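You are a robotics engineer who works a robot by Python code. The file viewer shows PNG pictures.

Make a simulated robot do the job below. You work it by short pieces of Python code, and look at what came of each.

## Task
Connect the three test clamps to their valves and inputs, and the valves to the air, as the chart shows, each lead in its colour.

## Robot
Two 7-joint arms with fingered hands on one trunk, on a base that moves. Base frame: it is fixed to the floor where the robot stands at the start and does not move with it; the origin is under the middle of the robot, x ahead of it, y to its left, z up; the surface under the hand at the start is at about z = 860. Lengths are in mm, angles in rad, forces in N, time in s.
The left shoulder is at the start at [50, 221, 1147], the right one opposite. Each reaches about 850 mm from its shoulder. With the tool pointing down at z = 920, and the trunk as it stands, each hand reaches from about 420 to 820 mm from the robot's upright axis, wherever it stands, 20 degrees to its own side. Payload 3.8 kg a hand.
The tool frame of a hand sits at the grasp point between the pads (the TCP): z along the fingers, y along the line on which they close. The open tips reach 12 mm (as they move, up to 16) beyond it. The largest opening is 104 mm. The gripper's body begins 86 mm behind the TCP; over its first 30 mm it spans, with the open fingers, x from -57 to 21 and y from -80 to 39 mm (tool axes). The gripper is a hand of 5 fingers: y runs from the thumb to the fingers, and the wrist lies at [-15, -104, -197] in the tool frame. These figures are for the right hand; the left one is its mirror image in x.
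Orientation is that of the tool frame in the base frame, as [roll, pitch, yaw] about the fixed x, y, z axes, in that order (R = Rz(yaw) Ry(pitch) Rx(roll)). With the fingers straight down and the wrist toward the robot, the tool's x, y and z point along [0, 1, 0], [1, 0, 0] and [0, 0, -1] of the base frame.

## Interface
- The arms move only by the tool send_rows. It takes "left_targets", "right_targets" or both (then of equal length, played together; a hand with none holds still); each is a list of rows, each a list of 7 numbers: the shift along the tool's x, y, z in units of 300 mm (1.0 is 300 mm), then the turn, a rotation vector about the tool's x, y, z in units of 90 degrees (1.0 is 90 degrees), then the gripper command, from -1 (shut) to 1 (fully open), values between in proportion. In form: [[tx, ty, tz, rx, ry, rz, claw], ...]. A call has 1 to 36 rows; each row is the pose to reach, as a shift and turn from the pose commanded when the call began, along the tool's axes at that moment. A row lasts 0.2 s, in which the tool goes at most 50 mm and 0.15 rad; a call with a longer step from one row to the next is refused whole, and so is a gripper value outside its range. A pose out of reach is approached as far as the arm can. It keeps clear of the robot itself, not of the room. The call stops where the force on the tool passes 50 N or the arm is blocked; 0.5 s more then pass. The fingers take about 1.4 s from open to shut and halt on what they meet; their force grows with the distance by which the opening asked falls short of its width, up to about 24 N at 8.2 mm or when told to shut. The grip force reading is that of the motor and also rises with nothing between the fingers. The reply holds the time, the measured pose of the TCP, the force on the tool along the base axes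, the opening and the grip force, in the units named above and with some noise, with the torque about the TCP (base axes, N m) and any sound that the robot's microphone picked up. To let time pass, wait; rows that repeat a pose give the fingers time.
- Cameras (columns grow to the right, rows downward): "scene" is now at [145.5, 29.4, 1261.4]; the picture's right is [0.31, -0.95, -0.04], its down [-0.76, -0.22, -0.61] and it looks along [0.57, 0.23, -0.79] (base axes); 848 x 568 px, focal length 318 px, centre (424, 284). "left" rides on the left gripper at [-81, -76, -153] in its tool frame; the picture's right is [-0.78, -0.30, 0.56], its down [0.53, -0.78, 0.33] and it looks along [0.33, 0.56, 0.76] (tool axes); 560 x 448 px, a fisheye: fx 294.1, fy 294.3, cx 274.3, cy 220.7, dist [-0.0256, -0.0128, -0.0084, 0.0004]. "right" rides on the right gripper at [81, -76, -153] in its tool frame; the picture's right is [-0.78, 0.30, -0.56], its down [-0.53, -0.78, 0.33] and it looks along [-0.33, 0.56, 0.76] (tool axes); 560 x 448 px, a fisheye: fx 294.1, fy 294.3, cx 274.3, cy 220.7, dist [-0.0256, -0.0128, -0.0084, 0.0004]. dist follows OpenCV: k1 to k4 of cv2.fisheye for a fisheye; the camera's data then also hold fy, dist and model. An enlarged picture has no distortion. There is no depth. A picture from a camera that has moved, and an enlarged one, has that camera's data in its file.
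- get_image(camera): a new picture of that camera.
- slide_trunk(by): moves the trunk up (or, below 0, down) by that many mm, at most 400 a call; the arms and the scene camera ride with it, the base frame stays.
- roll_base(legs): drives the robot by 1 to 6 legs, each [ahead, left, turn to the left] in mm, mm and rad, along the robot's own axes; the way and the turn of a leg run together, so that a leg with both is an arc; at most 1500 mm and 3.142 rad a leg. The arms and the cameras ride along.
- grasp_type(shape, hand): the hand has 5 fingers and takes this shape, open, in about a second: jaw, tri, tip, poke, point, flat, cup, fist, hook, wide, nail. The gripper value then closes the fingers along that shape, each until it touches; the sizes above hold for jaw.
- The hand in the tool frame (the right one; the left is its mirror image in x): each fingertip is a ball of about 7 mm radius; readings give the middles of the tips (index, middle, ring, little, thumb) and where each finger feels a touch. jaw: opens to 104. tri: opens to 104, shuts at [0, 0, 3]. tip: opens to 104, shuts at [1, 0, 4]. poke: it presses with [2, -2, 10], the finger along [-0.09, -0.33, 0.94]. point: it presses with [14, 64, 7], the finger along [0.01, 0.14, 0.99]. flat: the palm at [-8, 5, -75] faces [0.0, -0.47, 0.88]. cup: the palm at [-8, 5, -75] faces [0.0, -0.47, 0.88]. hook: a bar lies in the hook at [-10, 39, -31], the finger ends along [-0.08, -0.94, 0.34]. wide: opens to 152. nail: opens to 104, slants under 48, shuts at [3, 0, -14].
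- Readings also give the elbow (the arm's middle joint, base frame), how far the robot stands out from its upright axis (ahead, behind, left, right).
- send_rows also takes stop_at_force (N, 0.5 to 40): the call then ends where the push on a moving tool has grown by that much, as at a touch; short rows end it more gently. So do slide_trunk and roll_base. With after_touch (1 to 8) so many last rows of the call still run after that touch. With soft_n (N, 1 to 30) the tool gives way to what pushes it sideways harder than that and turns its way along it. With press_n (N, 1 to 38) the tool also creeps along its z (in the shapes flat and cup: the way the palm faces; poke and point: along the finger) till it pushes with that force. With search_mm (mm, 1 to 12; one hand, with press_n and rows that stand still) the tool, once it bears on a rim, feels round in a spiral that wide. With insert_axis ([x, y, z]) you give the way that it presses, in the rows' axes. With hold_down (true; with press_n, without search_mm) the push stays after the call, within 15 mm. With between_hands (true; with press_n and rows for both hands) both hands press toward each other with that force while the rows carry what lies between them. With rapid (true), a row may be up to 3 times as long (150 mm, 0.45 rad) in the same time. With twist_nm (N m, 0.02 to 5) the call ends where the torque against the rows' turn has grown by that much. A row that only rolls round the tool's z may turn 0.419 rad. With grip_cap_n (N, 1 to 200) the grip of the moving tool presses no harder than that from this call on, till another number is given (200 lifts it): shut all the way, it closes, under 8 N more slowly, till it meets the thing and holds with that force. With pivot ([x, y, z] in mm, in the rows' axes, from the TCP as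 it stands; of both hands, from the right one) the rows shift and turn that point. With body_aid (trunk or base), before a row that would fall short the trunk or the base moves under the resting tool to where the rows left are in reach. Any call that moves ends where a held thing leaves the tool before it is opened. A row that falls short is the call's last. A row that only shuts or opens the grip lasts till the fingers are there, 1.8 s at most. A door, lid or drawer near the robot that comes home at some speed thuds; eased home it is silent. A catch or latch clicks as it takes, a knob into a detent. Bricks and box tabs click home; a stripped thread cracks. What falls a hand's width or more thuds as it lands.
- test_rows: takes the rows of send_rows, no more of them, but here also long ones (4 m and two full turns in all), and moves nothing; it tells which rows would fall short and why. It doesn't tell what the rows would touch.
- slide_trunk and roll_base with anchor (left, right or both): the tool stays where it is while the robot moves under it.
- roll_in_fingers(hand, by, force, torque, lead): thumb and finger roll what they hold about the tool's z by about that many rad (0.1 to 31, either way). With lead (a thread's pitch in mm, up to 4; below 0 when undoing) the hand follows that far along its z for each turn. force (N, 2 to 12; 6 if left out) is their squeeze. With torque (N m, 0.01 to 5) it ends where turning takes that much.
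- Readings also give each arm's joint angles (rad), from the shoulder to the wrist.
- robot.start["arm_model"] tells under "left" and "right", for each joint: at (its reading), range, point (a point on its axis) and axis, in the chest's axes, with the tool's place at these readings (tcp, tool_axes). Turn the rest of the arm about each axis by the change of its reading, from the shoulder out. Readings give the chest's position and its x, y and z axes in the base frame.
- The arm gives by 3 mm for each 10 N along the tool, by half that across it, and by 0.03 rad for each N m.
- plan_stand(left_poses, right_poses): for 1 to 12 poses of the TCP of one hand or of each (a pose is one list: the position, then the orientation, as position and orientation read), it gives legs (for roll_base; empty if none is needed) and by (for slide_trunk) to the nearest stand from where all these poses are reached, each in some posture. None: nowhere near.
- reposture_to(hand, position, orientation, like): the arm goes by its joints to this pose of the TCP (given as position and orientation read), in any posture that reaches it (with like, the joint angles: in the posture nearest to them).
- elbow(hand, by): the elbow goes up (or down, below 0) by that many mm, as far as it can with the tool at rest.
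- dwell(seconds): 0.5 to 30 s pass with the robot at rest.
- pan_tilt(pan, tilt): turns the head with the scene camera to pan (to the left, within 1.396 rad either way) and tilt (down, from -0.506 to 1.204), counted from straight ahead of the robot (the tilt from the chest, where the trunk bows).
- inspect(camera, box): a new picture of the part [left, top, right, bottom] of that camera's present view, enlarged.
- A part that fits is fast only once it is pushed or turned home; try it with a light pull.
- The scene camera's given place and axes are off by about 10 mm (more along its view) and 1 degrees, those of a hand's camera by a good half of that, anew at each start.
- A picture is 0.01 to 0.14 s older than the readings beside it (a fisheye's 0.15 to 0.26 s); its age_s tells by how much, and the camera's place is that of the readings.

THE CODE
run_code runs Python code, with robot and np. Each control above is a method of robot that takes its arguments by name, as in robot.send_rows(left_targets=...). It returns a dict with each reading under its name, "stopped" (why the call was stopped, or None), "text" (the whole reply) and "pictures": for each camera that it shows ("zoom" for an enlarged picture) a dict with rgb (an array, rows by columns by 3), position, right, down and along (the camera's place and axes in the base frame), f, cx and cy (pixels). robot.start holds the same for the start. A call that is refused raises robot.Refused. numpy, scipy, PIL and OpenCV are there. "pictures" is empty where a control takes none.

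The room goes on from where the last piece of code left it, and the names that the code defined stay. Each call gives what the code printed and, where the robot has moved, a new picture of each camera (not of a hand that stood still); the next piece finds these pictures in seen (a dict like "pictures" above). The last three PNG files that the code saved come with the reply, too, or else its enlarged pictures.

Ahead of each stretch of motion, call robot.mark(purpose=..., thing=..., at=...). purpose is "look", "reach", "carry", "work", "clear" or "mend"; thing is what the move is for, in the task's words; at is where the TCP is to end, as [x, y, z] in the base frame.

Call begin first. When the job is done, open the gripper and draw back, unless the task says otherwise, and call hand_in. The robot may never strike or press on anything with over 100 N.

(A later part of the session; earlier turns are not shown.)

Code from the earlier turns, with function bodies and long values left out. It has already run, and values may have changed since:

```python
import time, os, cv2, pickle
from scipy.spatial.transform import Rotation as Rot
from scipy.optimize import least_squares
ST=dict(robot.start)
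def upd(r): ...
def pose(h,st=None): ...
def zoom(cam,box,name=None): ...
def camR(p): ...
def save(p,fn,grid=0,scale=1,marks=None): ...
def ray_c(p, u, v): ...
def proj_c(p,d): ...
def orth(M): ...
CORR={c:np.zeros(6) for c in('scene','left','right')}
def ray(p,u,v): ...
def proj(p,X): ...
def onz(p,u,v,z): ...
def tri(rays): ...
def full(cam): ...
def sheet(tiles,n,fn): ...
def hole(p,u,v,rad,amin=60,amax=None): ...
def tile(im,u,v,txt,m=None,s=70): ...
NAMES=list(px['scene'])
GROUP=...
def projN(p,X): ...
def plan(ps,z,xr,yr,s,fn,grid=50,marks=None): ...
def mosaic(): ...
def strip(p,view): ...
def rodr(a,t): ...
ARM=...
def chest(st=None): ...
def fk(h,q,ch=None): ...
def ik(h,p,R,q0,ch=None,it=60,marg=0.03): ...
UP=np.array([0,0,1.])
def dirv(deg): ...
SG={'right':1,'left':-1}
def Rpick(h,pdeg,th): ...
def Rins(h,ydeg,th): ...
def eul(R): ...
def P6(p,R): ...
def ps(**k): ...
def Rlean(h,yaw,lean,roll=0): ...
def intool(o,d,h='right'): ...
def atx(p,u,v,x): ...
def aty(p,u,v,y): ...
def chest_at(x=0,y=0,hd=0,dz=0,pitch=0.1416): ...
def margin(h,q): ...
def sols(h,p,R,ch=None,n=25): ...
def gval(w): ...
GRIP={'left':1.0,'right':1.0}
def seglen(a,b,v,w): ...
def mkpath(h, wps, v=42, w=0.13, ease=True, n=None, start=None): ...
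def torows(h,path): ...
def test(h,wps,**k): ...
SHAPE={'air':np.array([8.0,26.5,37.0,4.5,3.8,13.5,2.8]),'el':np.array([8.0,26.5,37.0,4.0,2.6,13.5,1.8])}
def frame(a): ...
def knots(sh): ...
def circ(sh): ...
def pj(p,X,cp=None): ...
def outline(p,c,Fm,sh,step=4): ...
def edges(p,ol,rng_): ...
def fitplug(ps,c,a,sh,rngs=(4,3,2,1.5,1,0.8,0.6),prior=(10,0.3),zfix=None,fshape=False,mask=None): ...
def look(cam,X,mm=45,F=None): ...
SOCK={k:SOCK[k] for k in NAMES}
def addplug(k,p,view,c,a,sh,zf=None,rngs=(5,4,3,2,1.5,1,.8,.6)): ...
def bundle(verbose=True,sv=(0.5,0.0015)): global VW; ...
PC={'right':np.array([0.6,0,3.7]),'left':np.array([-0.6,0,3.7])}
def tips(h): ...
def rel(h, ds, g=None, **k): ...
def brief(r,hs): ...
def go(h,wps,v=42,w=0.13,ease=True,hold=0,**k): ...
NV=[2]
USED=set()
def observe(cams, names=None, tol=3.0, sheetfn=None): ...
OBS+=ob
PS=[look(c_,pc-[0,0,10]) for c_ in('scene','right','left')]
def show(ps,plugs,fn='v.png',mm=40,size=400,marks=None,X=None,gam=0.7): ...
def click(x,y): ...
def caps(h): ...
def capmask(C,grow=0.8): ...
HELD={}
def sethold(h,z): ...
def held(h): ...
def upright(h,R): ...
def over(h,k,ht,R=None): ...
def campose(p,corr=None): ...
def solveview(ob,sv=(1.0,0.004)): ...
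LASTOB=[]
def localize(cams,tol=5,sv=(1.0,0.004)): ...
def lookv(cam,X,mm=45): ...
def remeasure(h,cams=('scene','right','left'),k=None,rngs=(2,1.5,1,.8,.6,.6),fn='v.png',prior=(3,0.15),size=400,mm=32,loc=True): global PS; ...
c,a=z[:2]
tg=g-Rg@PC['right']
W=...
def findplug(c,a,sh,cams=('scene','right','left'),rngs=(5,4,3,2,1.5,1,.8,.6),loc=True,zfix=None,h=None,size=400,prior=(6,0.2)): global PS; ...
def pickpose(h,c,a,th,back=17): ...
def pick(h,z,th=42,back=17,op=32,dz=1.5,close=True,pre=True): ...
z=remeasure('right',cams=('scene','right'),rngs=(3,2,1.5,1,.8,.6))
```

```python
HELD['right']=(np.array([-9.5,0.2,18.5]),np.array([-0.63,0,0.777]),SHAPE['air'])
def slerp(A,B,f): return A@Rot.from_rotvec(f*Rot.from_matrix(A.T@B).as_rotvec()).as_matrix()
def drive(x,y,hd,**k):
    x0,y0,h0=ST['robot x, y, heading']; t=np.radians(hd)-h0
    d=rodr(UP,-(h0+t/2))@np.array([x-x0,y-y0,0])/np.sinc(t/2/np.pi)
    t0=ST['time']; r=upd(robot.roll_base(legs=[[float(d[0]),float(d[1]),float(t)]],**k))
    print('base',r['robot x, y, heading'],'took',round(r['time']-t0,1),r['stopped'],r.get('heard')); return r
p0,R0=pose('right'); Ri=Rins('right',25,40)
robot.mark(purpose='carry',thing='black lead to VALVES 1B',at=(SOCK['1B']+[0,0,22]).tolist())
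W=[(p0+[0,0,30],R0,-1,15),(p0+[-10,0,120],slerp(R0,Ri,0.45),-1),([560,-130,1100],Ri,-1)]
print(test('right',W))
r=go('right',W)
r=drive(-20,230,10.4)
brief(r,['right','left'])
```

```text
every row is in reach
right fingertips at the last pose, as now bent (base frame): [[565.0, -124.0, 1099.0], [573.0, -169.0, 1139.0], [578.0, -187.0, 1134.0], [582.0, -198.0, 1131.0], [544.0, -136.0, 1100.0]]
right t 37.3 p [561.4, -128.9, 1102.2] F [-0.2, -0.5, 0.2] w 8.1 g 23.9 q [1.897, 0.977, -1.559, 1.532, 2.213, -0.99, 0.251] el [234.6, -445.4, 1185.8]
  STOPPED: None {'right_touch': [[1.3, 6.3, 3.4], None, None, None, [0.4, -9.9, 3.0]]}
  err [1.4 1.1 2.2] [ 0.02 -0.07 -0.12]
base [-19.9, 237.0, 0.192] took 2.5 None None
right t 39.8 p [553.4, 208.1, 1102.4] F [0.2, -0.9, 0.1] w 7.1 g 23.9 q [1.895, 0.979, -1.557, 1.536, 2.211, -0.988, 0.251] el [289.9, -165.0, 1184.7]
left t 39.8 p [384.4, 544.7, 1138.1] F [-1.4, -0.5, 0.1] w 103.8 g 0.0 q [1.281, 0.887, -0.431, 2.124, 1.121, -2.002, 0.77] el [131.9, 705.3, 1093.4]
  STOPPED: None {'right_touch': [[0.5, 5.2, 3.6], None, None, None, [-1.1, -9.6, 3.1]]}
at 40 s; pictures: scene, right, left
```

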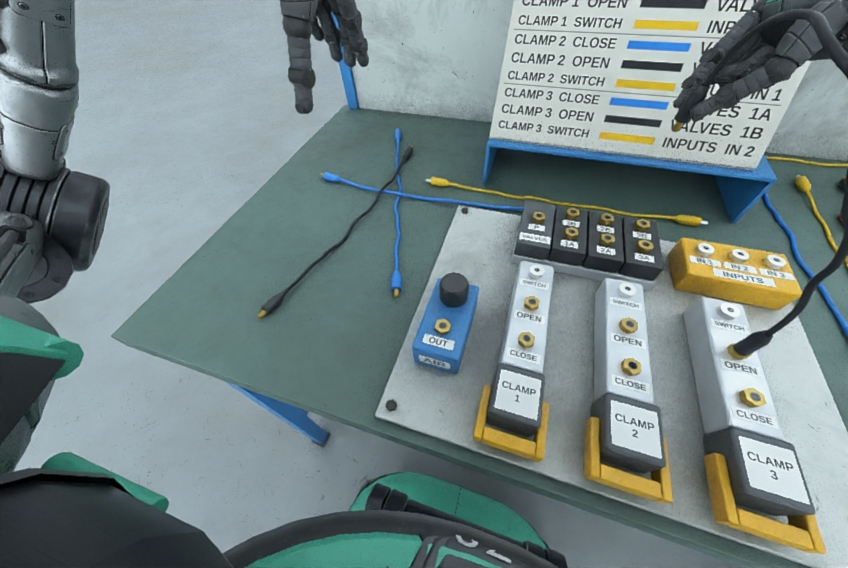

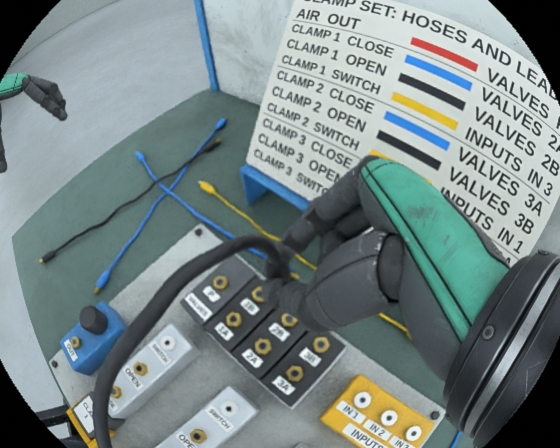

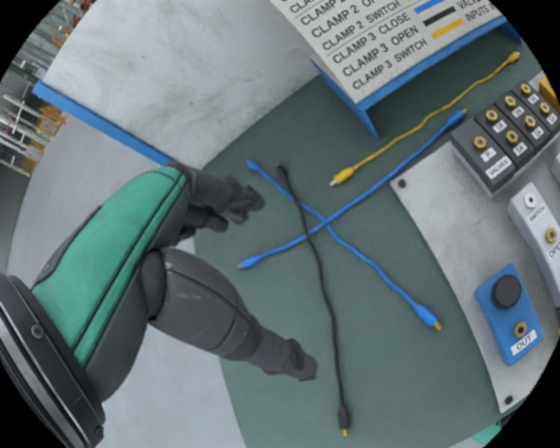

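```python
localize(['scene','right','left'],tol=6); OBS+=LASTOB
s,e=bundle(False)
print({k:(VW[k][:3],np.degrees(VW[k][3:])) for k in VW if k[1]==NV[0]})
z=remeasure('right',cams=('scene','right'),rngs=(3,2,1.5,1,.8,.6),size=550)
print(ST['right_fingertips'])
```

```text
scene n=19 was 2.95 now 0.10/0.24 ; right n=8 was 5.52 now 0.15/0.17 ; left n=0
scene [ 1.45  8.14 -5.33] [-0.56  0.24  0.39]
left [4.58 0.83 9.03] [-0.13 -0.34  0.3 ]
right [-2.54  5.39  2.24] [ 0.   -0.11 -0.32]
{('right', 8): (array([-1.22, -0.65,  0.24]), array([ 0.15, -0.12,  0.03])), ('scene', 8): (array([ 0.07, -0.19,  0.11]), array([-0.01,  0.02, -0.01]))}
scene n=19 was 0.18 now 0.08/0.22 ; right n=14 was 2.49 now 0.05/0.15
tool face [-10.67  -1.56  15.71] axis [-0.65  0.05  0.76] | base axis [ 0.05  0.03 -1.  ] fit [(158, 0.09), (55, 0.17)]
[[0.7, 9.9, 2.8], [-7.9, -2.4, -58.3], [-25.1, -5.2, -65.5], [-37.2, -5.4, -69.9], [-1.3, -13.4, 2.2]]
at 40 s; pictures: v.png
```

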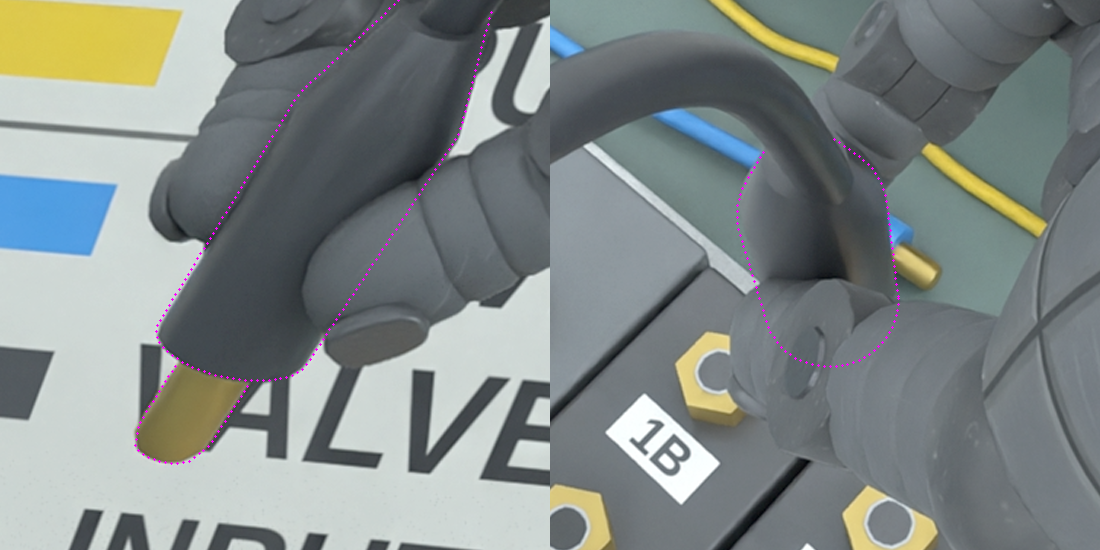

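```python
STAND=[1]
for k,p,u,v in OBS: p['stand']=1 if p['view'][1]>=8 else 0
def strip(p,view): return dict({a:b for a,b in p.items() if a not in('rgb','g','vw')},view=view,stand=STAND[0])
def bundle(verbose=False,sv=(0.7,0.002)):
    global VW,SD
    cams=['scene','left','right']; views=sorted({p['view'] for n,p,u,v in OBS}); gs=['V','I','S','C','T']
    stands=sorted({p['stand'] for n,p,u,v in OBS}|{STAND[0]})
    names=[k for k in SOCK]; n1=18+3*len(names); n2=n1+6*len(views)
    x0=np.concatenate([np.concatenate([CORR[c] for c in cams]),np.concatenate([SOCK[k] for k in names]),np.zeros(6*len(views)+3*len(stands))])
    idx={k:i for i,k in enumerate(names)}
    pre=[(idx[n],cams.index(p['cam']),views.index(p['view']),np.array(p['position']),orth(camR(p)),ray_c(p,u,v),stands.index(p['stand'])) for n,p,u,v in OBS]
    I,Cc,V,P,Rr,D,S=[np.array([a[i] for a in pre]) for i in range(7)]
    GI=[[idx[k] for k in names if GROUP.get(k)==g] for g in gs]; cen=np.array([450,180,0.]); wS=np.array([[0.01,0.01,1e-5] if s==STAND[0] else [15,15,0.03] for s in stands])
    def f(x,raw=False):
        c=x[:18].reshape(3,6); X=x[18:n1].reshape(-1,3); vw=x[n1:n2].reshape(-1,6); sd=x[n2:].reshape(-1,3)
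        cc=c[Cc]+vw[V]
        o=P+np.einsum('nij,nj->ni',Rr,cc[:,:3]); d=np.einsum('nij,nj->ni',Rr,Rot.from_rotvec(cc[:,3:]).apply(D))
        t=sd[S]; Xs=X[I]-cen; cs,sn=np.cos(t[:,2]),np.sin(t[:,2]); Xs=np.stack([cs*Xs[:,0]-sn*Xs[:,1]+t[:,0],sn*Xs[:,0]+cs*Xs[:,1]+t[:,1],Xs[:,2]],1)+cen
        e=Xs-o; L=np.linalg.norm(e,axis=1,keepdims=True); res=np.cross(e/L,d)
        if raw: return res*L
        out=[(res/0.0006).ravel(),c[0,:3]/[6,6,10],c[0,3:]/0.012,c[1:,:3].ravel()/4,c[1:,3:].ravel()/0.007,vw[:,:3].ravel()/sv[0],vw[:,3:].ravel()/sv[1],(sd/wS).ravel()]
        for g,ii in zip(gs,GI):
            z=X[ii,2]; out.append((z-z.mean())/(0.3 if g=='T' else 0.1))
        return np.concatenate(out)
    s=least_squares(f,x0,loss='soft_l1',f_scale=2,x_scale='jac',max_nfev=40)
    for i,c in enumerate(cams): CORR[c]=s.x[6*i:6*i+6]
    for k in names: SOCK[k]=s.x[18+3*idx[k]:21+3*idx[k]]
    VW=dict(zip(views,s.x[n1:n2].reshape(-1,6))); SD=dict(zip(stands,s.x[n2:].reshape(-1,3)))
    for c in cams: print(c,CORR[c][:3],np.degrees(CORR[c][3:]))
    print('O2',SOCK['O2'],'plug z',SOCK['Rn'][2],'stands',{k:(v*[1,1,57.3]).round(2).tolist() for k,v in SD.items()})
    if verbose:
        for v in views: print(v,VW[v][:3],np.degrees(VW[v][3:]))
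OBS=[o for o in OBS if o[1]['stand']==0]
ob=observe(['scene','right','left'],tol=9); OBS+=ob; print([(c,sum(o[1]['cam']==c for o in ob)) for c in('scene','right','left')])
t0=time.time(); bundle(True); print(time.time()-t0)
z=remeasure('right',cams=('scene','right'),rngs=(3,2,1.5,1,.8,.6),size=400)
```

```text
[('scene', 19), ('right', 14), ('left', 8)]
scene [-0.28  8.43 -8.14] [-0.56  0.21  0.34]
left [0.76 1.51 8.3 ] [-0.17 -0.35  0.25]
right [-2.49  3.33  1.01] [-0.07 -0.09 -0.38]
O2 [390.98 167.04 917.77] plug z 865.1743705926262 stands {0: [0.2, 4.35, 0.06], 1: [-0.0, -0.0, -0.0]}
('left', 0) [ 0.29  0.01 -0.06] [ 0.  0. -0.]
('left', 3) [ 0.08 -0.03  0.03] [-0.    0.03 -0.01]
('left', 10) [-0.35  0.06  0.2 ] [-0.01 -0.06  0.03]
('right', 0) [-0.05 -0.19  0.85] [ 0.01  0.09 -0.04]
('right', 1) [ 0.07  0.39 -0.05] [-0.04  0.   -0.01]
('right', 3) [ 0.14  0.51 -0.05] [-0.02 -0.06 -0.02]
('right', 10) [-0.24 -0.63 -0.67] [ 0.04 -0.04  0.04]
('scene', 0) [-0.25 -0.05  0.1 ] [ 0.02 -0.02  0.02]
('scene', 1) [ 0.    0.1  -0.14] [-0.01 -0.   -0.05]
('scene', 3) [-0.24 -0.18  0.18] [ 0.01 -0.03  0.01]
('scene', 10) [ 0.52  0.23 -0.17] [-0.04  0.06  0.03]
2.060512065887451
scene n=19 was 1.24 now 0.09/0.25 ; right n=14 was 0.82 now 0.04/0.11
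tool face [-11.59  -0.92  14.52] axis [-0.64  0.07  0.76] | base axis [ 0.06  0.04 -1.  ] fit [(165, 0.05), (50, 0.14)]
at 40 s; pictures: v.png
```

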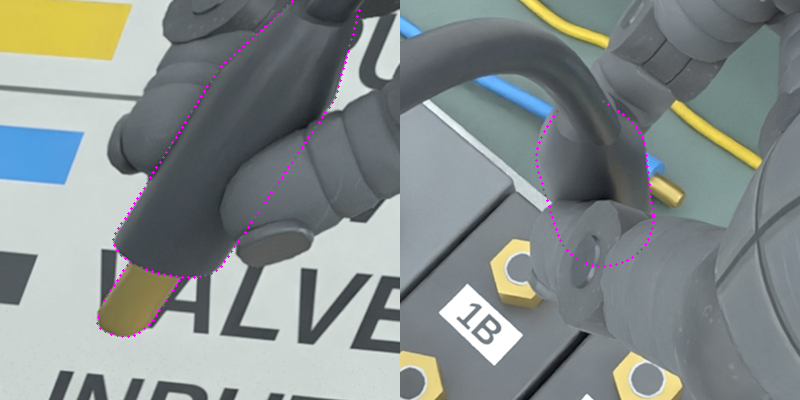

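```python
p1,R1=over('right','1B',5,Rins('right',50,40))
W=[(p1+[0,-5,70],R1,-1),(p1+[0,0,15],R1,-1,25),(p1,R1,-1,8)]
print(test('right',W+[(p1-[0,0,25],R1,-1)]))
r=go('right',W,hold=1)
z=remeasure('right',k='1B',rngs=(3,2,1.5,1,.8,.6))
```

```text
every row is in reach
right fingertips at the last pose, as now bent (base frame): [[566.0, 286.0, 932.0], [596.0, 249.0, 975.0], [607.0, 235.0, 969.0], [617.0, 227.0, 965.0], [553.0, 266.0, 934.0]]
right t 41.6 p [562.8, 276.5, 961.2] F [0.7, 0.9, -0.6] w 7.1 g 23.6 q [1.635, 0.654, -1.555, 1.201, 2.276, -1.033, -0.113] el [346.9, -81.0, 1125.9]
  STOPPED: None {'right_touch': [[0.6, 5.2, 4.2], None, None, None, [0.4, -10.6, 3.4]]}
  err [0.29 0.22 0.87] [-0.28 -0.02  0.21]
scene n=19 was 1.78 now 0.08/0.22 ; right n=9 was 1.55 now 0.04/0.13 ; left n=6 was 2.87 now 0.10/0.18
tool face [-11.06  -0.88  13.18] axis [-0.63  0.04  0.77] | base axis [-0.02 -0.01 -1.  ] fit [(71, 0.01), (62, 0.1), (95, 0.04)]
tip - socket [ 0.45 -0.24  7.25]
at 42 s; pictures: scene, right, v.png
```

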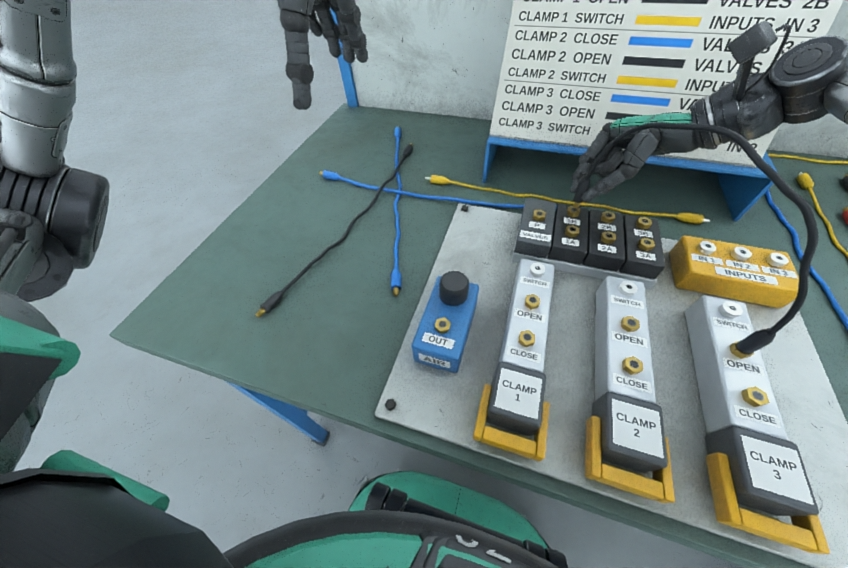

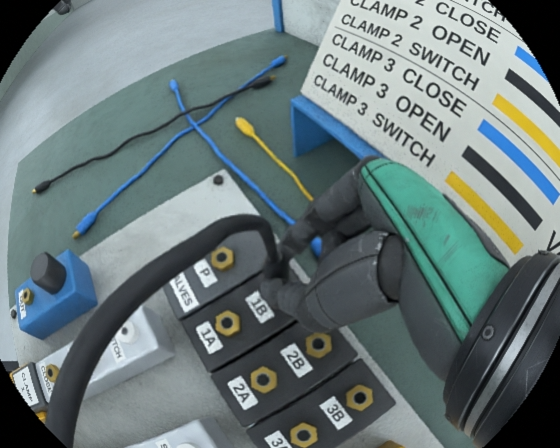

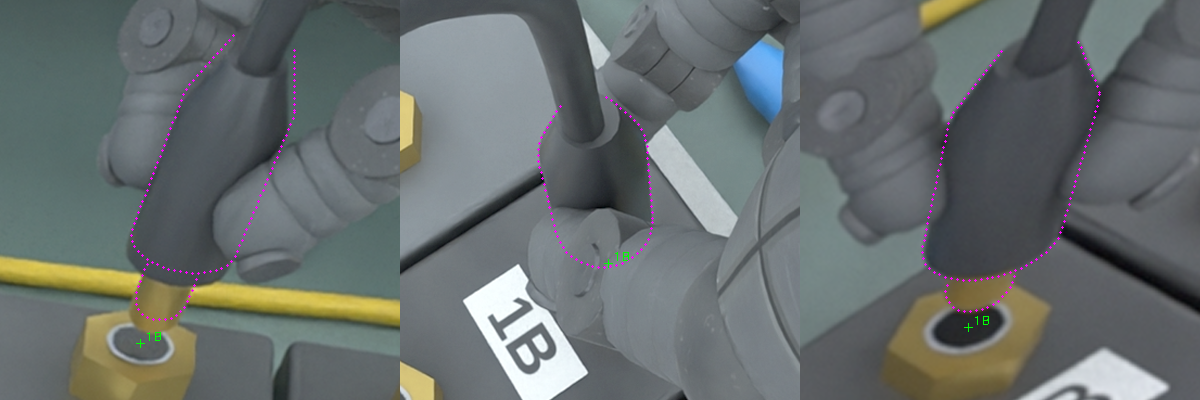

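```python
def push(h,k,deep=19,f=15,off=(0,0,0)):
    c,a,sh=held(h); ht=(c+sh[5]*a-SOCK[k])[2]
    p1,R1=over(h,k,0); p1=p1+np.array(off,float)
    robot.mark(purpose='work',thing=THING[h]+' into '+LABEL[k],at=(p1-[0,0,13]).tolist())
    hs=[x for x in (6,4,2.5,1) if x<ht-0.5] or [max(ht-0.5,0.5)]
    hs+=[-0.5,-2.5,-5,-8,-11,-13.5,-16]+list(np.arange(-17.5,-deep-0.1,-1.5))
    r=upd(robot.send_rows(**{h+'_targets':torows(h,[(p1+[0,0,d],R1,-1) for d in hs])},stop_at_force=f)); brief(r,[h])
    c,a,sh=held(h); print('  tip-socket by reading',c+sh[5]*a-SOCK[k],'HEARD',r.get('heard')); return r
LABEL={k:('VALVES '+k if GROUP[k]=='V' else 'INPUTS IN '+k[2] if GROUP[k]=='I' else 'AIR OUT' if k=='OUT' else 'CLAMP %s %s'%(k[1],{'S':'SWITCH','O':'OPEN','C':'CLOSE'}[k[0]])) for k in NAMES}
THING={'right':'black lead','left':'black lead'}
r=push('right','1B',deep=17.5)
z=remeasure('right',k='1B',rngs=(3,2,1.5,1,.8,.6))
```

```text
right t 44.4 p [562.8, 276.6, 943.5] F [1.5, 0.5, 12.2] w 7.2 g 24.0 q [1.592, 0.661, -1.553, 1.204, 2.286, -0.983, -0.173] el [343.4, -86.1, 1118.6]
  STOPPED: None {'right_touch': [[0.1, 5.5, 4.0], None, None, None, [2.7, -9.4, 3.1]], 'heard': 'snap'}
  tip-socket by reading [  1.15   0.63 -10.52] HEARD snap
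scene n=18 was 1.66 now 0.07/0.22 ; right n=8 was 2.23 now 0.05/0.09 ; left n=5 was 2.57 now 0.07/0.33
tool face [-11.74  -2.03  15.19] axis [-0.65 -0.02  0.76] | base axis [-0.02 -0.05 -1.  ] fit [(114, 0.08), (60, 0.1), (79, 0.19)]
tip - socket [ -0.55  -0.54 -12.43]
at 44 s; pictures: scene, right, v.png
```

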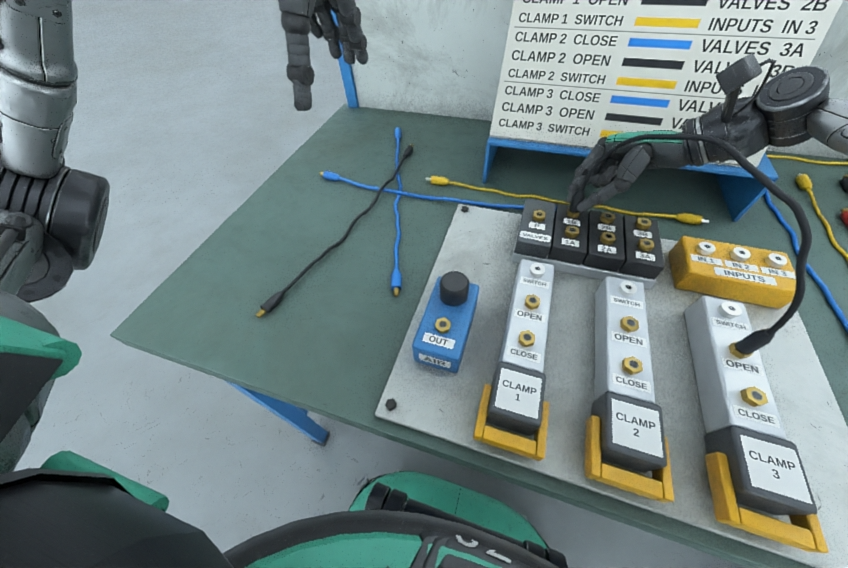

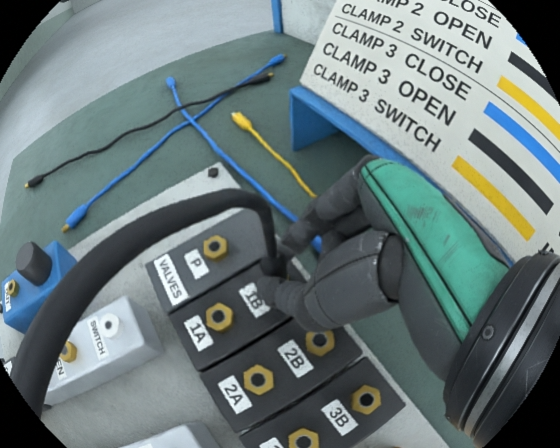

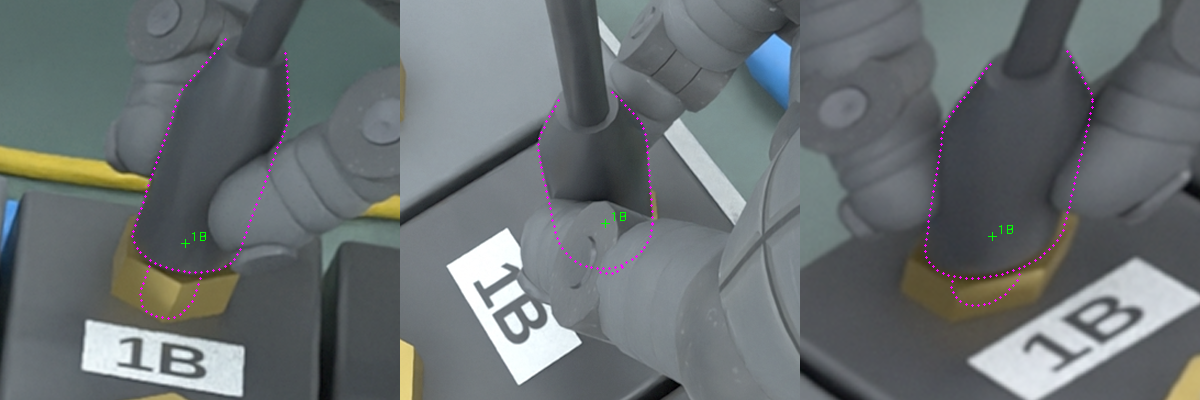

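```python
USED.add('1B')
Q0=[np.array(q) for q in ([1.75,0.57,-1.22,1.64,1.07,-1.59,0.98],[2.13,.5,-2.4,1.74,1.87,-1.82,2.0],[1.6,.66,-1.55,1.2,2.28,-1,-0.15],[1.1,.9,-1.1,2.0,1.4,-.8,.6])]
def best(h,p,R,ch):
    b=(-1,None,None)
    for q0 in Q0:
        q,e=ik(h,np.array(p,float),R,q0,ch,it=40)
        if e>3e-3: continue
        for m in (0.1,0.2,0.3,0.45):
            q2,e2=ik(h,np.array(p,float),R,np.clip(q,ARM[h]['lo']+m,ARM[h]['hi']-m),ch,it=25,marg=m)
            if e2>3e-3: break
            q=q2
        el=fk(h,q,ch)[2][3]; mg=margin(h,q).min()
        if el[2]>980 and q[3]>0.55 and mg>b[0]: b=(mg,q,el)
        if b[0]>0.44: break
    return b
def stands(poses,xs,ys,hds,dzs=(0,),top=8):
    out=[]
    for x in xs:
        for y in ys:
            if x>75-0.183*(y+75)+10: continue
            for hd in hds:
                for dz in dzs:
                    ch=chest_at(x,y,hd,dz); m=[]
                    for h,p,R in poses:
                        m.append(round(float(best(h,p,R,ch)[0]),2))
                    out.append((sum(min(a,0.3) for a in m)+2*min(m),(x,y,hd,dz),m))
    out.sort(key=lambda o:-o[0])
    for o in out[:top]: print(o[1],o[2])
t0=time.time()
stands([('right',[478,-246,868],Rpick('right',191,42)),('right',SOCK['3B']+[0,0,22],Rins('right',35,42)),('right',[700,-160,868],Rpick('right',-60,48)),('right',SOCK['O2']+[0,0,22],Rins('right',-5,48))],(-80,-20,40),(0,70,140),(-15,0,10))
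print(time.time()-t0)
```

```text
(-80, 140, 10, 0) [0.14, 0.92, 1.05, 0.15]
(-80, 70, 10, 0) [0.1, 0.75, 1.02, 0.25]
(40, 0, 0, 0) [0.1, 0.6, 0.87, 0.22]
(40, 70, -15, 0) [0.1, 0.43, 0.74, 0.21]
(-20, 70, 0, 0) [0.1, 0.63, 0.97, 0.2]
(-20, 0, 10, 0) [0.08, 0.75, 0.94, 0.24]
(-80, 0, 10, 0) [0.05, 0.53, 0.97, 0.4]
(-20, 0, 0, 0) [0.04, 0.45, 0.84, 0.37]
10.306661367416382
at 44 s; pictures: none, as the robot has not moved
```

```python
for ch in [(-20,237,11,0),(-20,237,0,0),(-20,237,-15,0),(-20,170,0,0),(-20,170,0,100),(-20,100,0,100),(-60,140,10,100),(-20,140,-10,100),(20,100,-10,100),(-60,100,10,180),(-20,100,0,180)]:
    c_=chest_at(*ch); print(ch,[round(float(best(h,p,R,c_)[0]),2) for h,p,R in [('right',[478,-246,868],Rpick('right',191,42)),('right',[478,-120,868],Rpick('right',195,50)),('right',SOCK['3B']+[0,0,22],Rins('right',35,42)),('right',[700,-160,868],Rpick('right',-60,48)),('right',SOCK['O2']+[0,0,22],Rins('right',-5,48)),('right',SOCK['C2']+[0,0,22],Rins('right',5,48))]])
```

```text
(-20, 237, 11, 0) [0.16, 0.13, 0.9, 1.07, -1.0, -1.0]
(-20, 237, 0, 0) [0.2, 0.2, 0.88, 1.05, -1.0, -1.0]
(-20, 237, -15, 0) [-1.0, 0.2, 0.46, 0.69, 0.23, 0.13]
(-20, 170, 0, 0) [0.15, 0.16, 0.86, 1.02, 0.06, -1.0]
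(-20, 170, 0, 100) [0.2, 0.21, 0.8, 0.97, 0.23, 0.13]
(-20, 100, 0, 100) [0.2, 0.21, 0.64, 0.93, 0.31, 0.2]
(-60, 140, 10, 100) [-1.0, 0.21, 0.92, 0.99, 0.25, 0.15]
(-20, 140, -10, 100) [-1.0, -1.0, 0.41, 0.67, 0.38, 0.27]
(20, 100, -10, 100) [0.16, 0.22, 0.48, 0.78, 0.32, 0.2]
(-60, 100, 10, 180) [-1.0, -1.0, 0.59, 0.67, 0.5, 0.4]
(-20, 100, 0, 180) [-1.0, -1.0, 0.51, 0.7, 0.51, 0.41]
at 44 s; pictures: none, as the robot has not moved
```

```python
def release(h,up=80,back=45,op=32,more=None,**k):
    p0,R0=pose(h); y=R0[:,1]*[1,1,0]; y/=np.linalg.norm(y); hh=SG[h]*np.cross(UP,y)
    W=[(p0+[0,0,2.5],R0,gval(19),3),(p0+[0,0,3.5],R0,gval(op),0.7),(p0-28*hh+[0,0,16],R0,gval(op),17),(p0-back*hh+[0,0,up],R0,gval(op+2),35)]+(more or [])
    robot.mark(purpose='clear',thing=THING[h],at=[float(x) for x in W[-1][0]])
    return go(h,W,**k)
r=release('right',up=110,back=55)
robot.mark(purpose='reach',thing='second black lead, near plug',at=[480,-245,870])
r=upd(robot.slide_trunk(by=100)); print(r['chest position'],r['chest axes'],r['stopped']); brief(r,['right','left'])
r=drive(-20,110,0)
r=upd(robot.pan_tilt(pan=-0.05,tilt=0.95)); brief(r,['right','left'])
```

```text
right t 46.6 p [604.6, 243.1, 1046.0] F [-0.1, -0.4, 0.5] w 34.4 g 0.1 q [1.737, 0.588, -1.473, 0.942, 2.302, -1.258, -0.169] el [349.0, -62.6, 1158.9]
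  err [-0.39  1.78 -7.5 ] [-0.45  0.02  0.01]
[-36.1, 229.3, 1256.5] [[0.9816, 0.1854, -0.0456], [-0.1856, 0.9826, -0.0001], [0.0448, 0.0086, 0.999]] None
right t 48.4 p [604.5, 240.6, 1143.5] F [-0.2, -0.8, 0.0] w 34.4 g 0.0 q [1.395, 0.311, -0.649, 0.667, 1.569, -1.555, -0.188] el [335.2, 0.0, 1220.3]
left t 48.4 p [386.1, 544.5, 1237.9] F [0.1, 0.3, 0.3] w 103.8 g 0.2 q [1.159, 0.803, -0.419, 2.044, 1.014, -2.004, 0.693] el [120.8, 689.8, 1185.6]
base [-21.0, 108.2, -0.007] took 1.8 None None
right t 51.5 p [593.3, 1.4, 1145.3] F [0.0, 0.6, 0.8] w 34.4 g 0.0 q [1.396, 0.311, -0.651, 0.668, 1.571, -1.555, -0.187] el [285.0, -187.4, 1215.5]
left t 51.5 p [434.9, 339.1, 1238.6] F [0.0, -0.1, 0.7] w 103.8 g 0.1 q [1.162, 0.803, -0.419, 2.042, 1.016, -2.005, 0.693] el [204.1, 529.9, 1189.0]
at 51 s; pictures: scene, right, left
```

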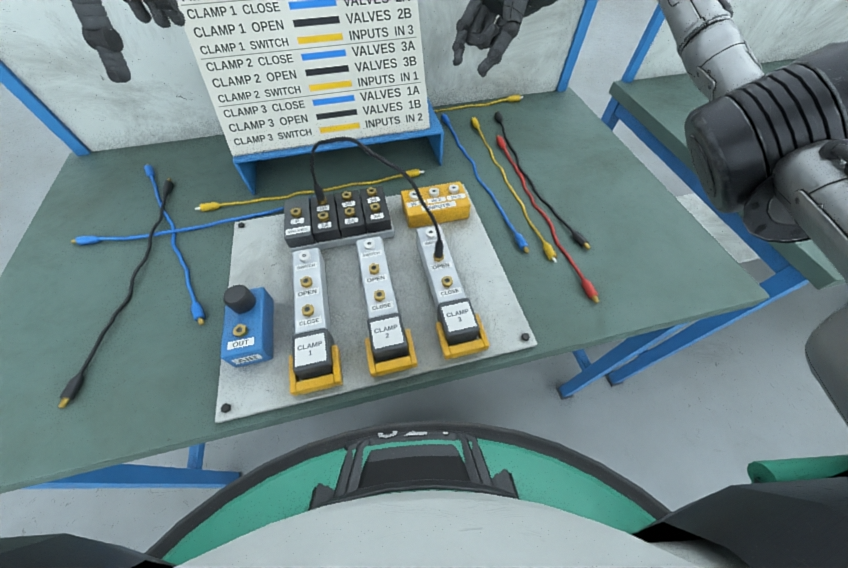

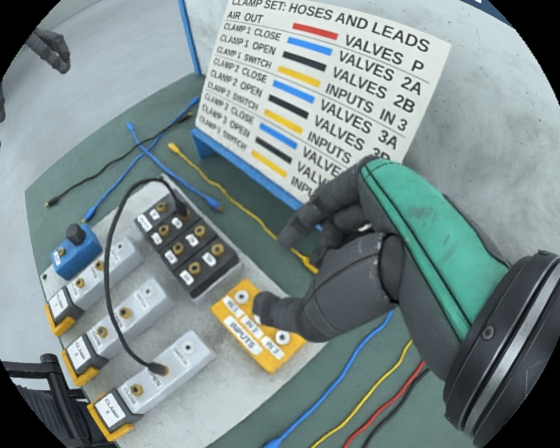

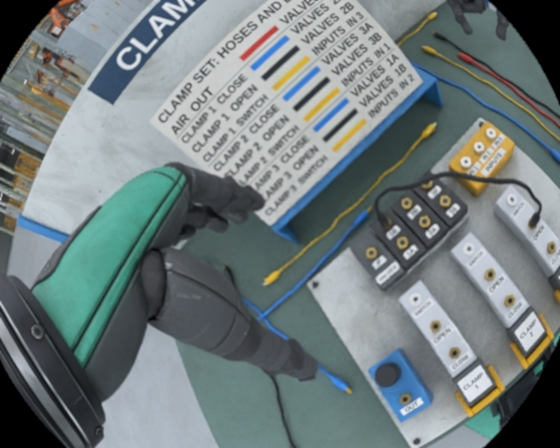

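```python
def newstand(cams=('scene','right','left'),tol=10):
    global OBS
    STAND[0]+=1
    ob=observe(list(cams),tol=tol); print([(c,sum(o[1]['cam']==c for o in ob)) for c in cams])
    OBS+=ob; bundle()
newstand()
z=findplug(SOCK['K1n']+10*dirv(191),dirv(191),SHAPE['air'],cams=('scene','left'))
tg,Rg,g=pickpose('right',z[0],z[1],42)
W=[(tg+[10,60,170],slerp(pose('right')[1],Rg,0.7),gval(34)),(tg+[0,0,55],Rg,gval(33),30)]
print(test('right',W+[(tg,Rg)]))
```

```text
[('scene', 18), ('right', 17), ('left', 16)]
scene [ 0.64  8.57 -7.38] [-0.55  0.19  0.33]
left [2.03 1.33 8.15] [-0.21 -0.32  0.25]
right [-2.47  4.21  1.22] [-0.04 -0.11 -0.39]
O2 [391.05 169.78 918.38] plug z 865.8635671230338 stands {0: [-0.28, 0.42, 0.0], 1: [-0.24, -3.01, -0.05], 2: [0.0, 0.0, 0.0]}
scene n=18 was 0.51 now 0.05/0.13 ; left n=16 was 0.96 now 0.06/0.16
face [ 462.49 -247.14  865.7 ] axis [-0.94 -0.34  0.  ] deg -160.1 [(180, 0.01)]
every row is in reach
right fingertips at the last pose, as now bent (base frame): [[487.0, -265.0, 866.0], [508.0, -228.0, 908.0], [502.0, -226.0, 925.0], [499.0, -226.0, 937.0], [471.0, -219.0, 867.0]]
at 51 s; pictures: scene, v.png
```

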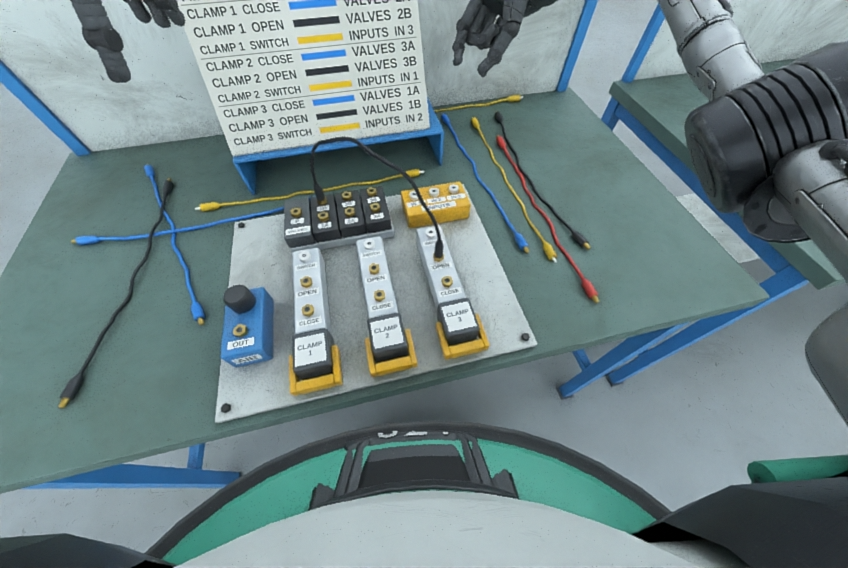

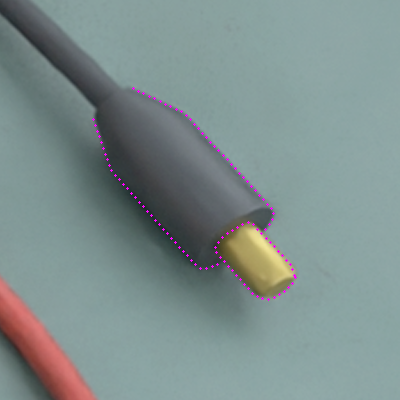

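```python
THING['right']='second black lead'
W=[(tg+[10,60,170],slerp(pose('right')[1],Rg,0.7),gval(32)),(tg+[0,0,45],Rg,gval(30),35),(tg+[0,0,8],Rg,gval(30),14)]
r=go('right',W,hold=1)
if not r['stopped']:
    z=findplug(z[0],z[1],SHAPE['air'],cams=('scene','right'),h='right',rngs=(2,1.5,1,.8,.6))
```

```text
right t 56.3 p [480.2, -242.9, 876.8] F [-0.1, 0.2, -0.4] w 31.2 g 0.0 q [1.248, 0.209, -1.681, 0.447, 0.826, -1.859, 1.23] el [275.4, -145.5, 1149.2]
  err [-0.48 -2.34  0.19] [-0.03  0.01  0.25]
scene n=18 was 0.51 now 0.04/0.13 ; right n=0
face [ 461.08 -245.74  867.7 ] axis [-0.94 -0.35  0.  ] deg -159.3 [(148, 0.02), (62, 0.13)]
at 56 s; pictures: scene, right, v.png
```

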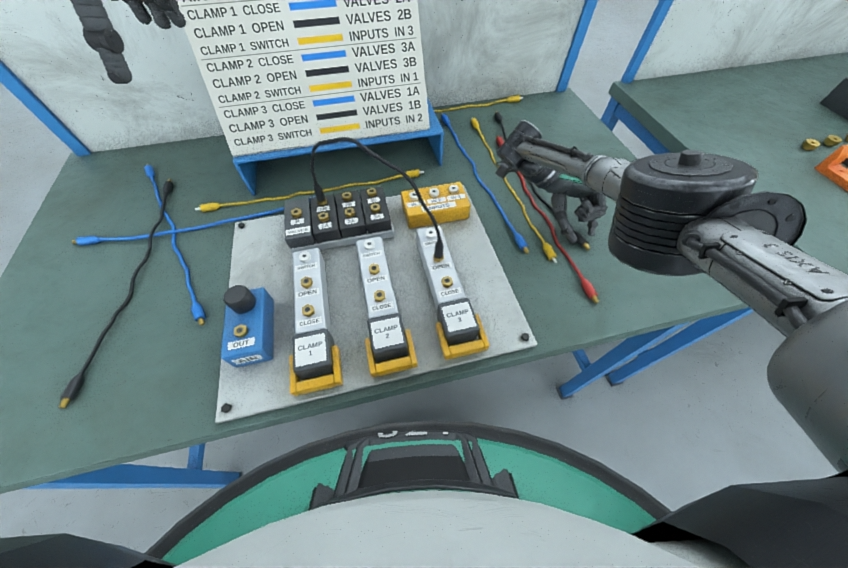

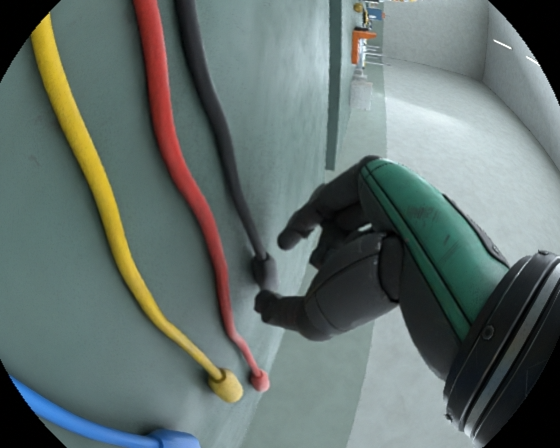

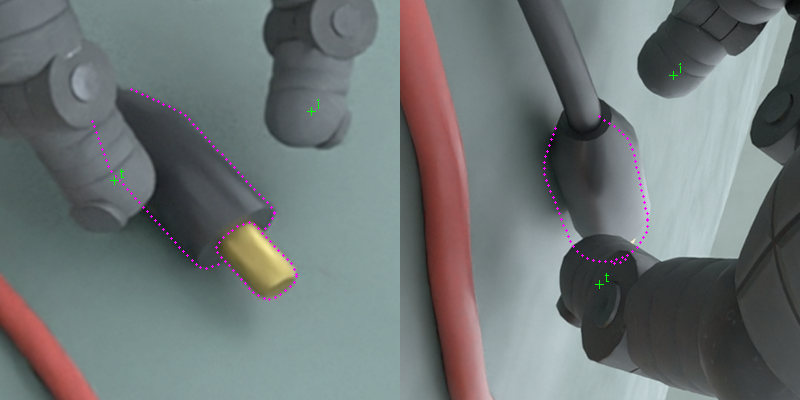

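```python
z=(np.array([462.5,-247.1,865.7]),np.array([-0.94,-0.34,0]),SHAPE['air'])
r=pick('right',z,pre=False,op=30)
def nominal(h,th=42,back=17):
    s,c=np.sin(np.radians(th)),np.cos(np.radians(th)); a=np.array([-SG[h]*s,0,c]); f=np.array(ST[h+'_fingertips'])[[0,4]].mean(0)
    return f+back*a+1.0*np.array([SG[h]*c,0,s]),a
ok=r.get('right_touch') and r['right_touch'][0] and r['right_touch'][4] and 6<r['right_width']<13
if ok:
    HELD['right']=nominal('right')+(SHAPE['air'],)
    p0,R0=pose('right'); p1,R1=over('right','3B',14,Rins('right',25,42))
    robot.mark(purpose='carry',thing='second black lead to VALVES 3B',at=p1.tolist())
    W=[(p0+[0,0,30],R0,-1,15),(p0+[20,30,110],slerp(R0,R1,0.2),-1),([560,-40,1020],slerp(R0,R1,0.85),-1),(p1+[0,-35,45],R1,-1,38),(p1,R1,-1,16)]
    t=test('right',W); print(t)
    if t.startswith('every'):
        r=go('right',W,hold=2); z=remeasure('right',k='3B',rngs=(4,3,2,1.5,1,.8,.6))
```

```text
right t 57.9 p [481.5, -238.0, 871.2] F [0.1, 0.2, 0.2] w 31.2 g 0.0 q [1.232, 0.122, -1.681, 0.293, 0.819, -1.813, 1.192] el [273.6, -119.7, 1143.1]
  STOPPED: None {'right_touch': [[2.7, 24.5, 11.9], None, None, None, [2.5, -27.1, 12.7]]}
  tips-g [0.72 1.96 3.33]
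right t 58.8 p [481.5, -238.3, 871.5] F [0.8, -0.8, 3.1] w 11.2 g 0.0 q [1.232, 0.122, -1.681, 0.293, 0.819, -1.813, 1.194] el [273.6, -119.7, 1143.1]
  STOPPED: None {'left_mean force': [0.08, 0.11, 0.14], 'right_mean force': [0.17, -0.27, 1.92], 'right_touch': [[0.8, 15.3, 12.4], None, None, None, [1.2, -10.3, 5.1]]}
  held (array([-9.61, -0.6 , 19.39]), array([-0.67,  0.01,  0.74]))
every row is in reach
right fingertips at the last pose, as now bent (base frame): [[591.0, 184.0, 968.0], [592.0, 138.0, 1001.0], [597.0, 121.0, 996.0], [601.0, 110.0, 994.0], [565.0, 170.0, 969.0]]
right t 65.0 p [578.1, 175.7, 971.2] F [0.5, 0.1, -1.1] w 10.6 g 10.1 q [1.129, 0.279, -1.136, 0.995, 1.658, -0.782, 0.161] el [263.9, -170.6, 1135.0]
  STOPPED: None {'left_mean force': [0.04, 0.2, 0.22], 'right_mean force': [0.32, -0.04, -0.09], 'right_touch': [[1.9, 8.3, 4.8], None, None, None, [1.0, -8.4, 3.2]]}
  err [-2.23  0.05 -0.46] [ 0.05 -0.24 -0.05]
scene n=18 was 0.46 now 0.05/0.26 ; right n=10 was 1.69 now 0.04/0.09 ; left n=16 was 1.12 now 0.06/0.21
tool face [-7.11 -1.63 23.  ] axis [-0.38 -0.17  0.91] | base axis [-0.29  0.22 -0.93] fit [(142, 0.02), (61, 0.06), (106, 0.11)]
tip - socket [-9.56  8.35 12.73]
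at 85 s; pictures: scene, right, v.png
```

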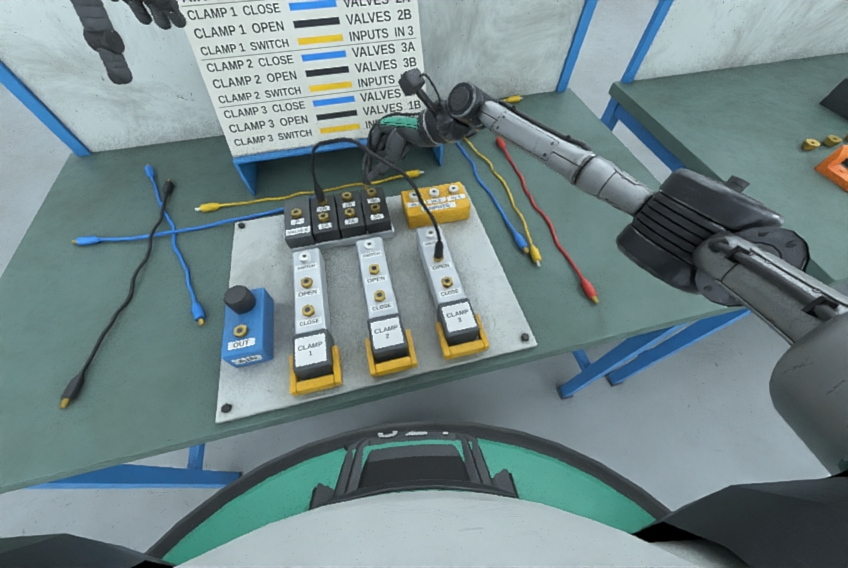

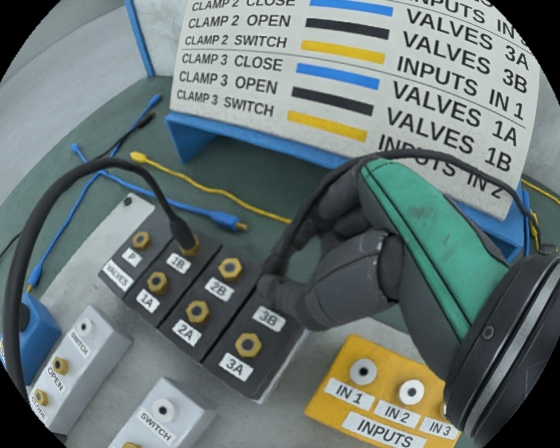

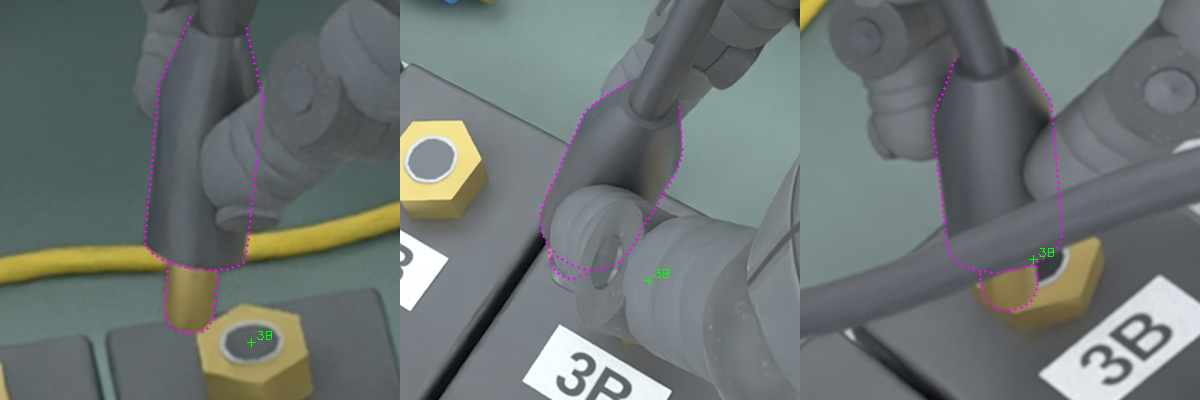

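```python
z=remeasure('right',k='3B',rngs=(3,2,1.5,1,.8,.6))
a=zoom('scene',[380,60,620,300],'a'); save(a,'a.png')
```

```text
scene n=18 was 0.44 now 0.05/0.18 ; right n=10 was 1.66 now 0.03/0.08 ; left n=16 was 1.13 now 0.06/0.22
tool face [-7.14 -1.65 23.1 ] axis [-0.38 -0.18  0.91] | base axis [-0.29  0.22 -0.93] fit [(142, 0.01), (61, 0.08), (102, 0.12)]
tip - socket [-9.61  8.38 12.64]
at 85 s; pictures: v.png, a.png
```

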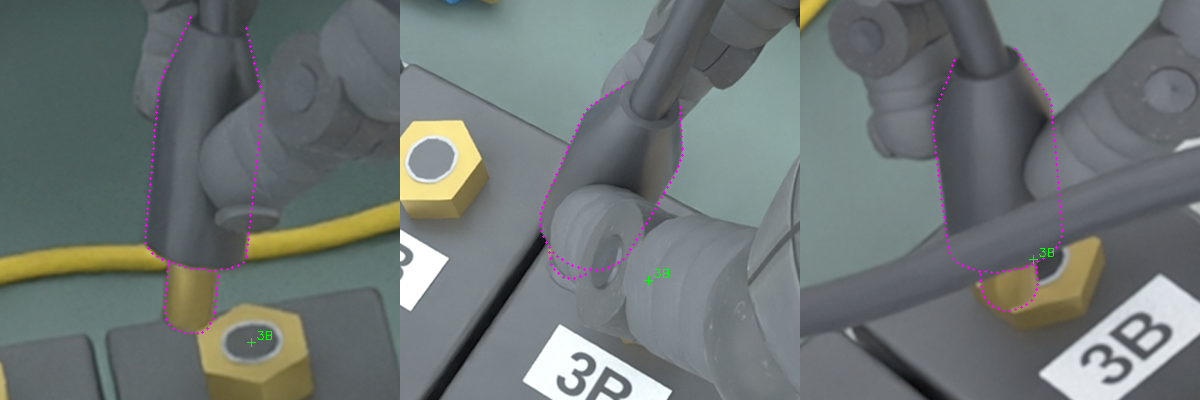

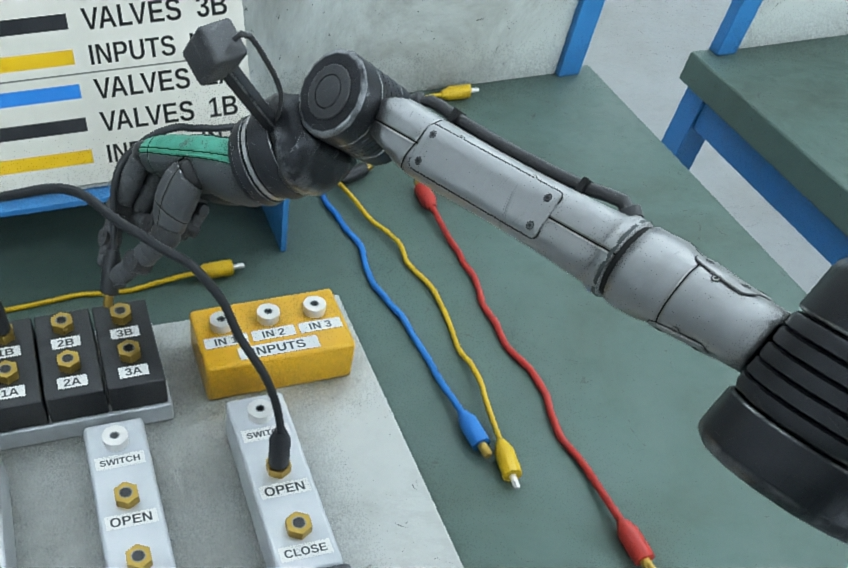

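```python
p1,R1=over('right','3B',5)
t=test('right',[(p1+[0,0,6],R1,-1),(p1-[0,0,20],R1,-1)]); print(t)
if t.startswith('every'):
    r=go('right',[(p1+[0,0,5],R1,-1,10),(p1,R1,-1,5)],w=0.1,hold=2); z=remeasure('right',k='3B',rngs=(3,2,1.5,1,.8,.6))
```

```text
every row is in reach
right fingertips at the last pose, as now bent (base frame): [[588.0, 183.0, 946.0], [583.0, 142.0, 997.0], [589.0, 126.0, 997.0], [593.0, 113.0, 996.0], [566.0, 171.0, 943.0]]
right t 86.9 p [578.1, 173.7, 966.3] F [0.4, 0.9, -1.1] w 10.6 g 10.7 q [1.183, 0.375, -1.309, 1.264, 1.206, -0.634, 0.456] el [261.1, -194.6, 1146.1]
  STOPPED: None {'left_mean force': [0.01, -0.2, 0.82], 'right_mean force': [-0.03, -0.21, -0.09], 'right_touch': [[1.6, 7.2, 4.6], None, None, None, [1.0, -8.7, 3.1]]}
  err [ 1.19 -1.85 -0.2 ] [0.32 0.19 0.23]
scene n=17 was 0.44 now 0.04/0.13 ; right n=9 was 2.14 now 0.05/0.20 ; left n=15 was 0.98 now 0.06/0.17
tool face [-5.91 -2.   24.07] axis [-0.37 -0.17  0.91] | base axis [-0.    0.01 -1.  ] fit [(117, 0.16), (69, 0.1), (76, 0.14)]
tip - socket [ 0.1  -0.37  4.34]
at 87 s; pictures: scene, right, v.png
```

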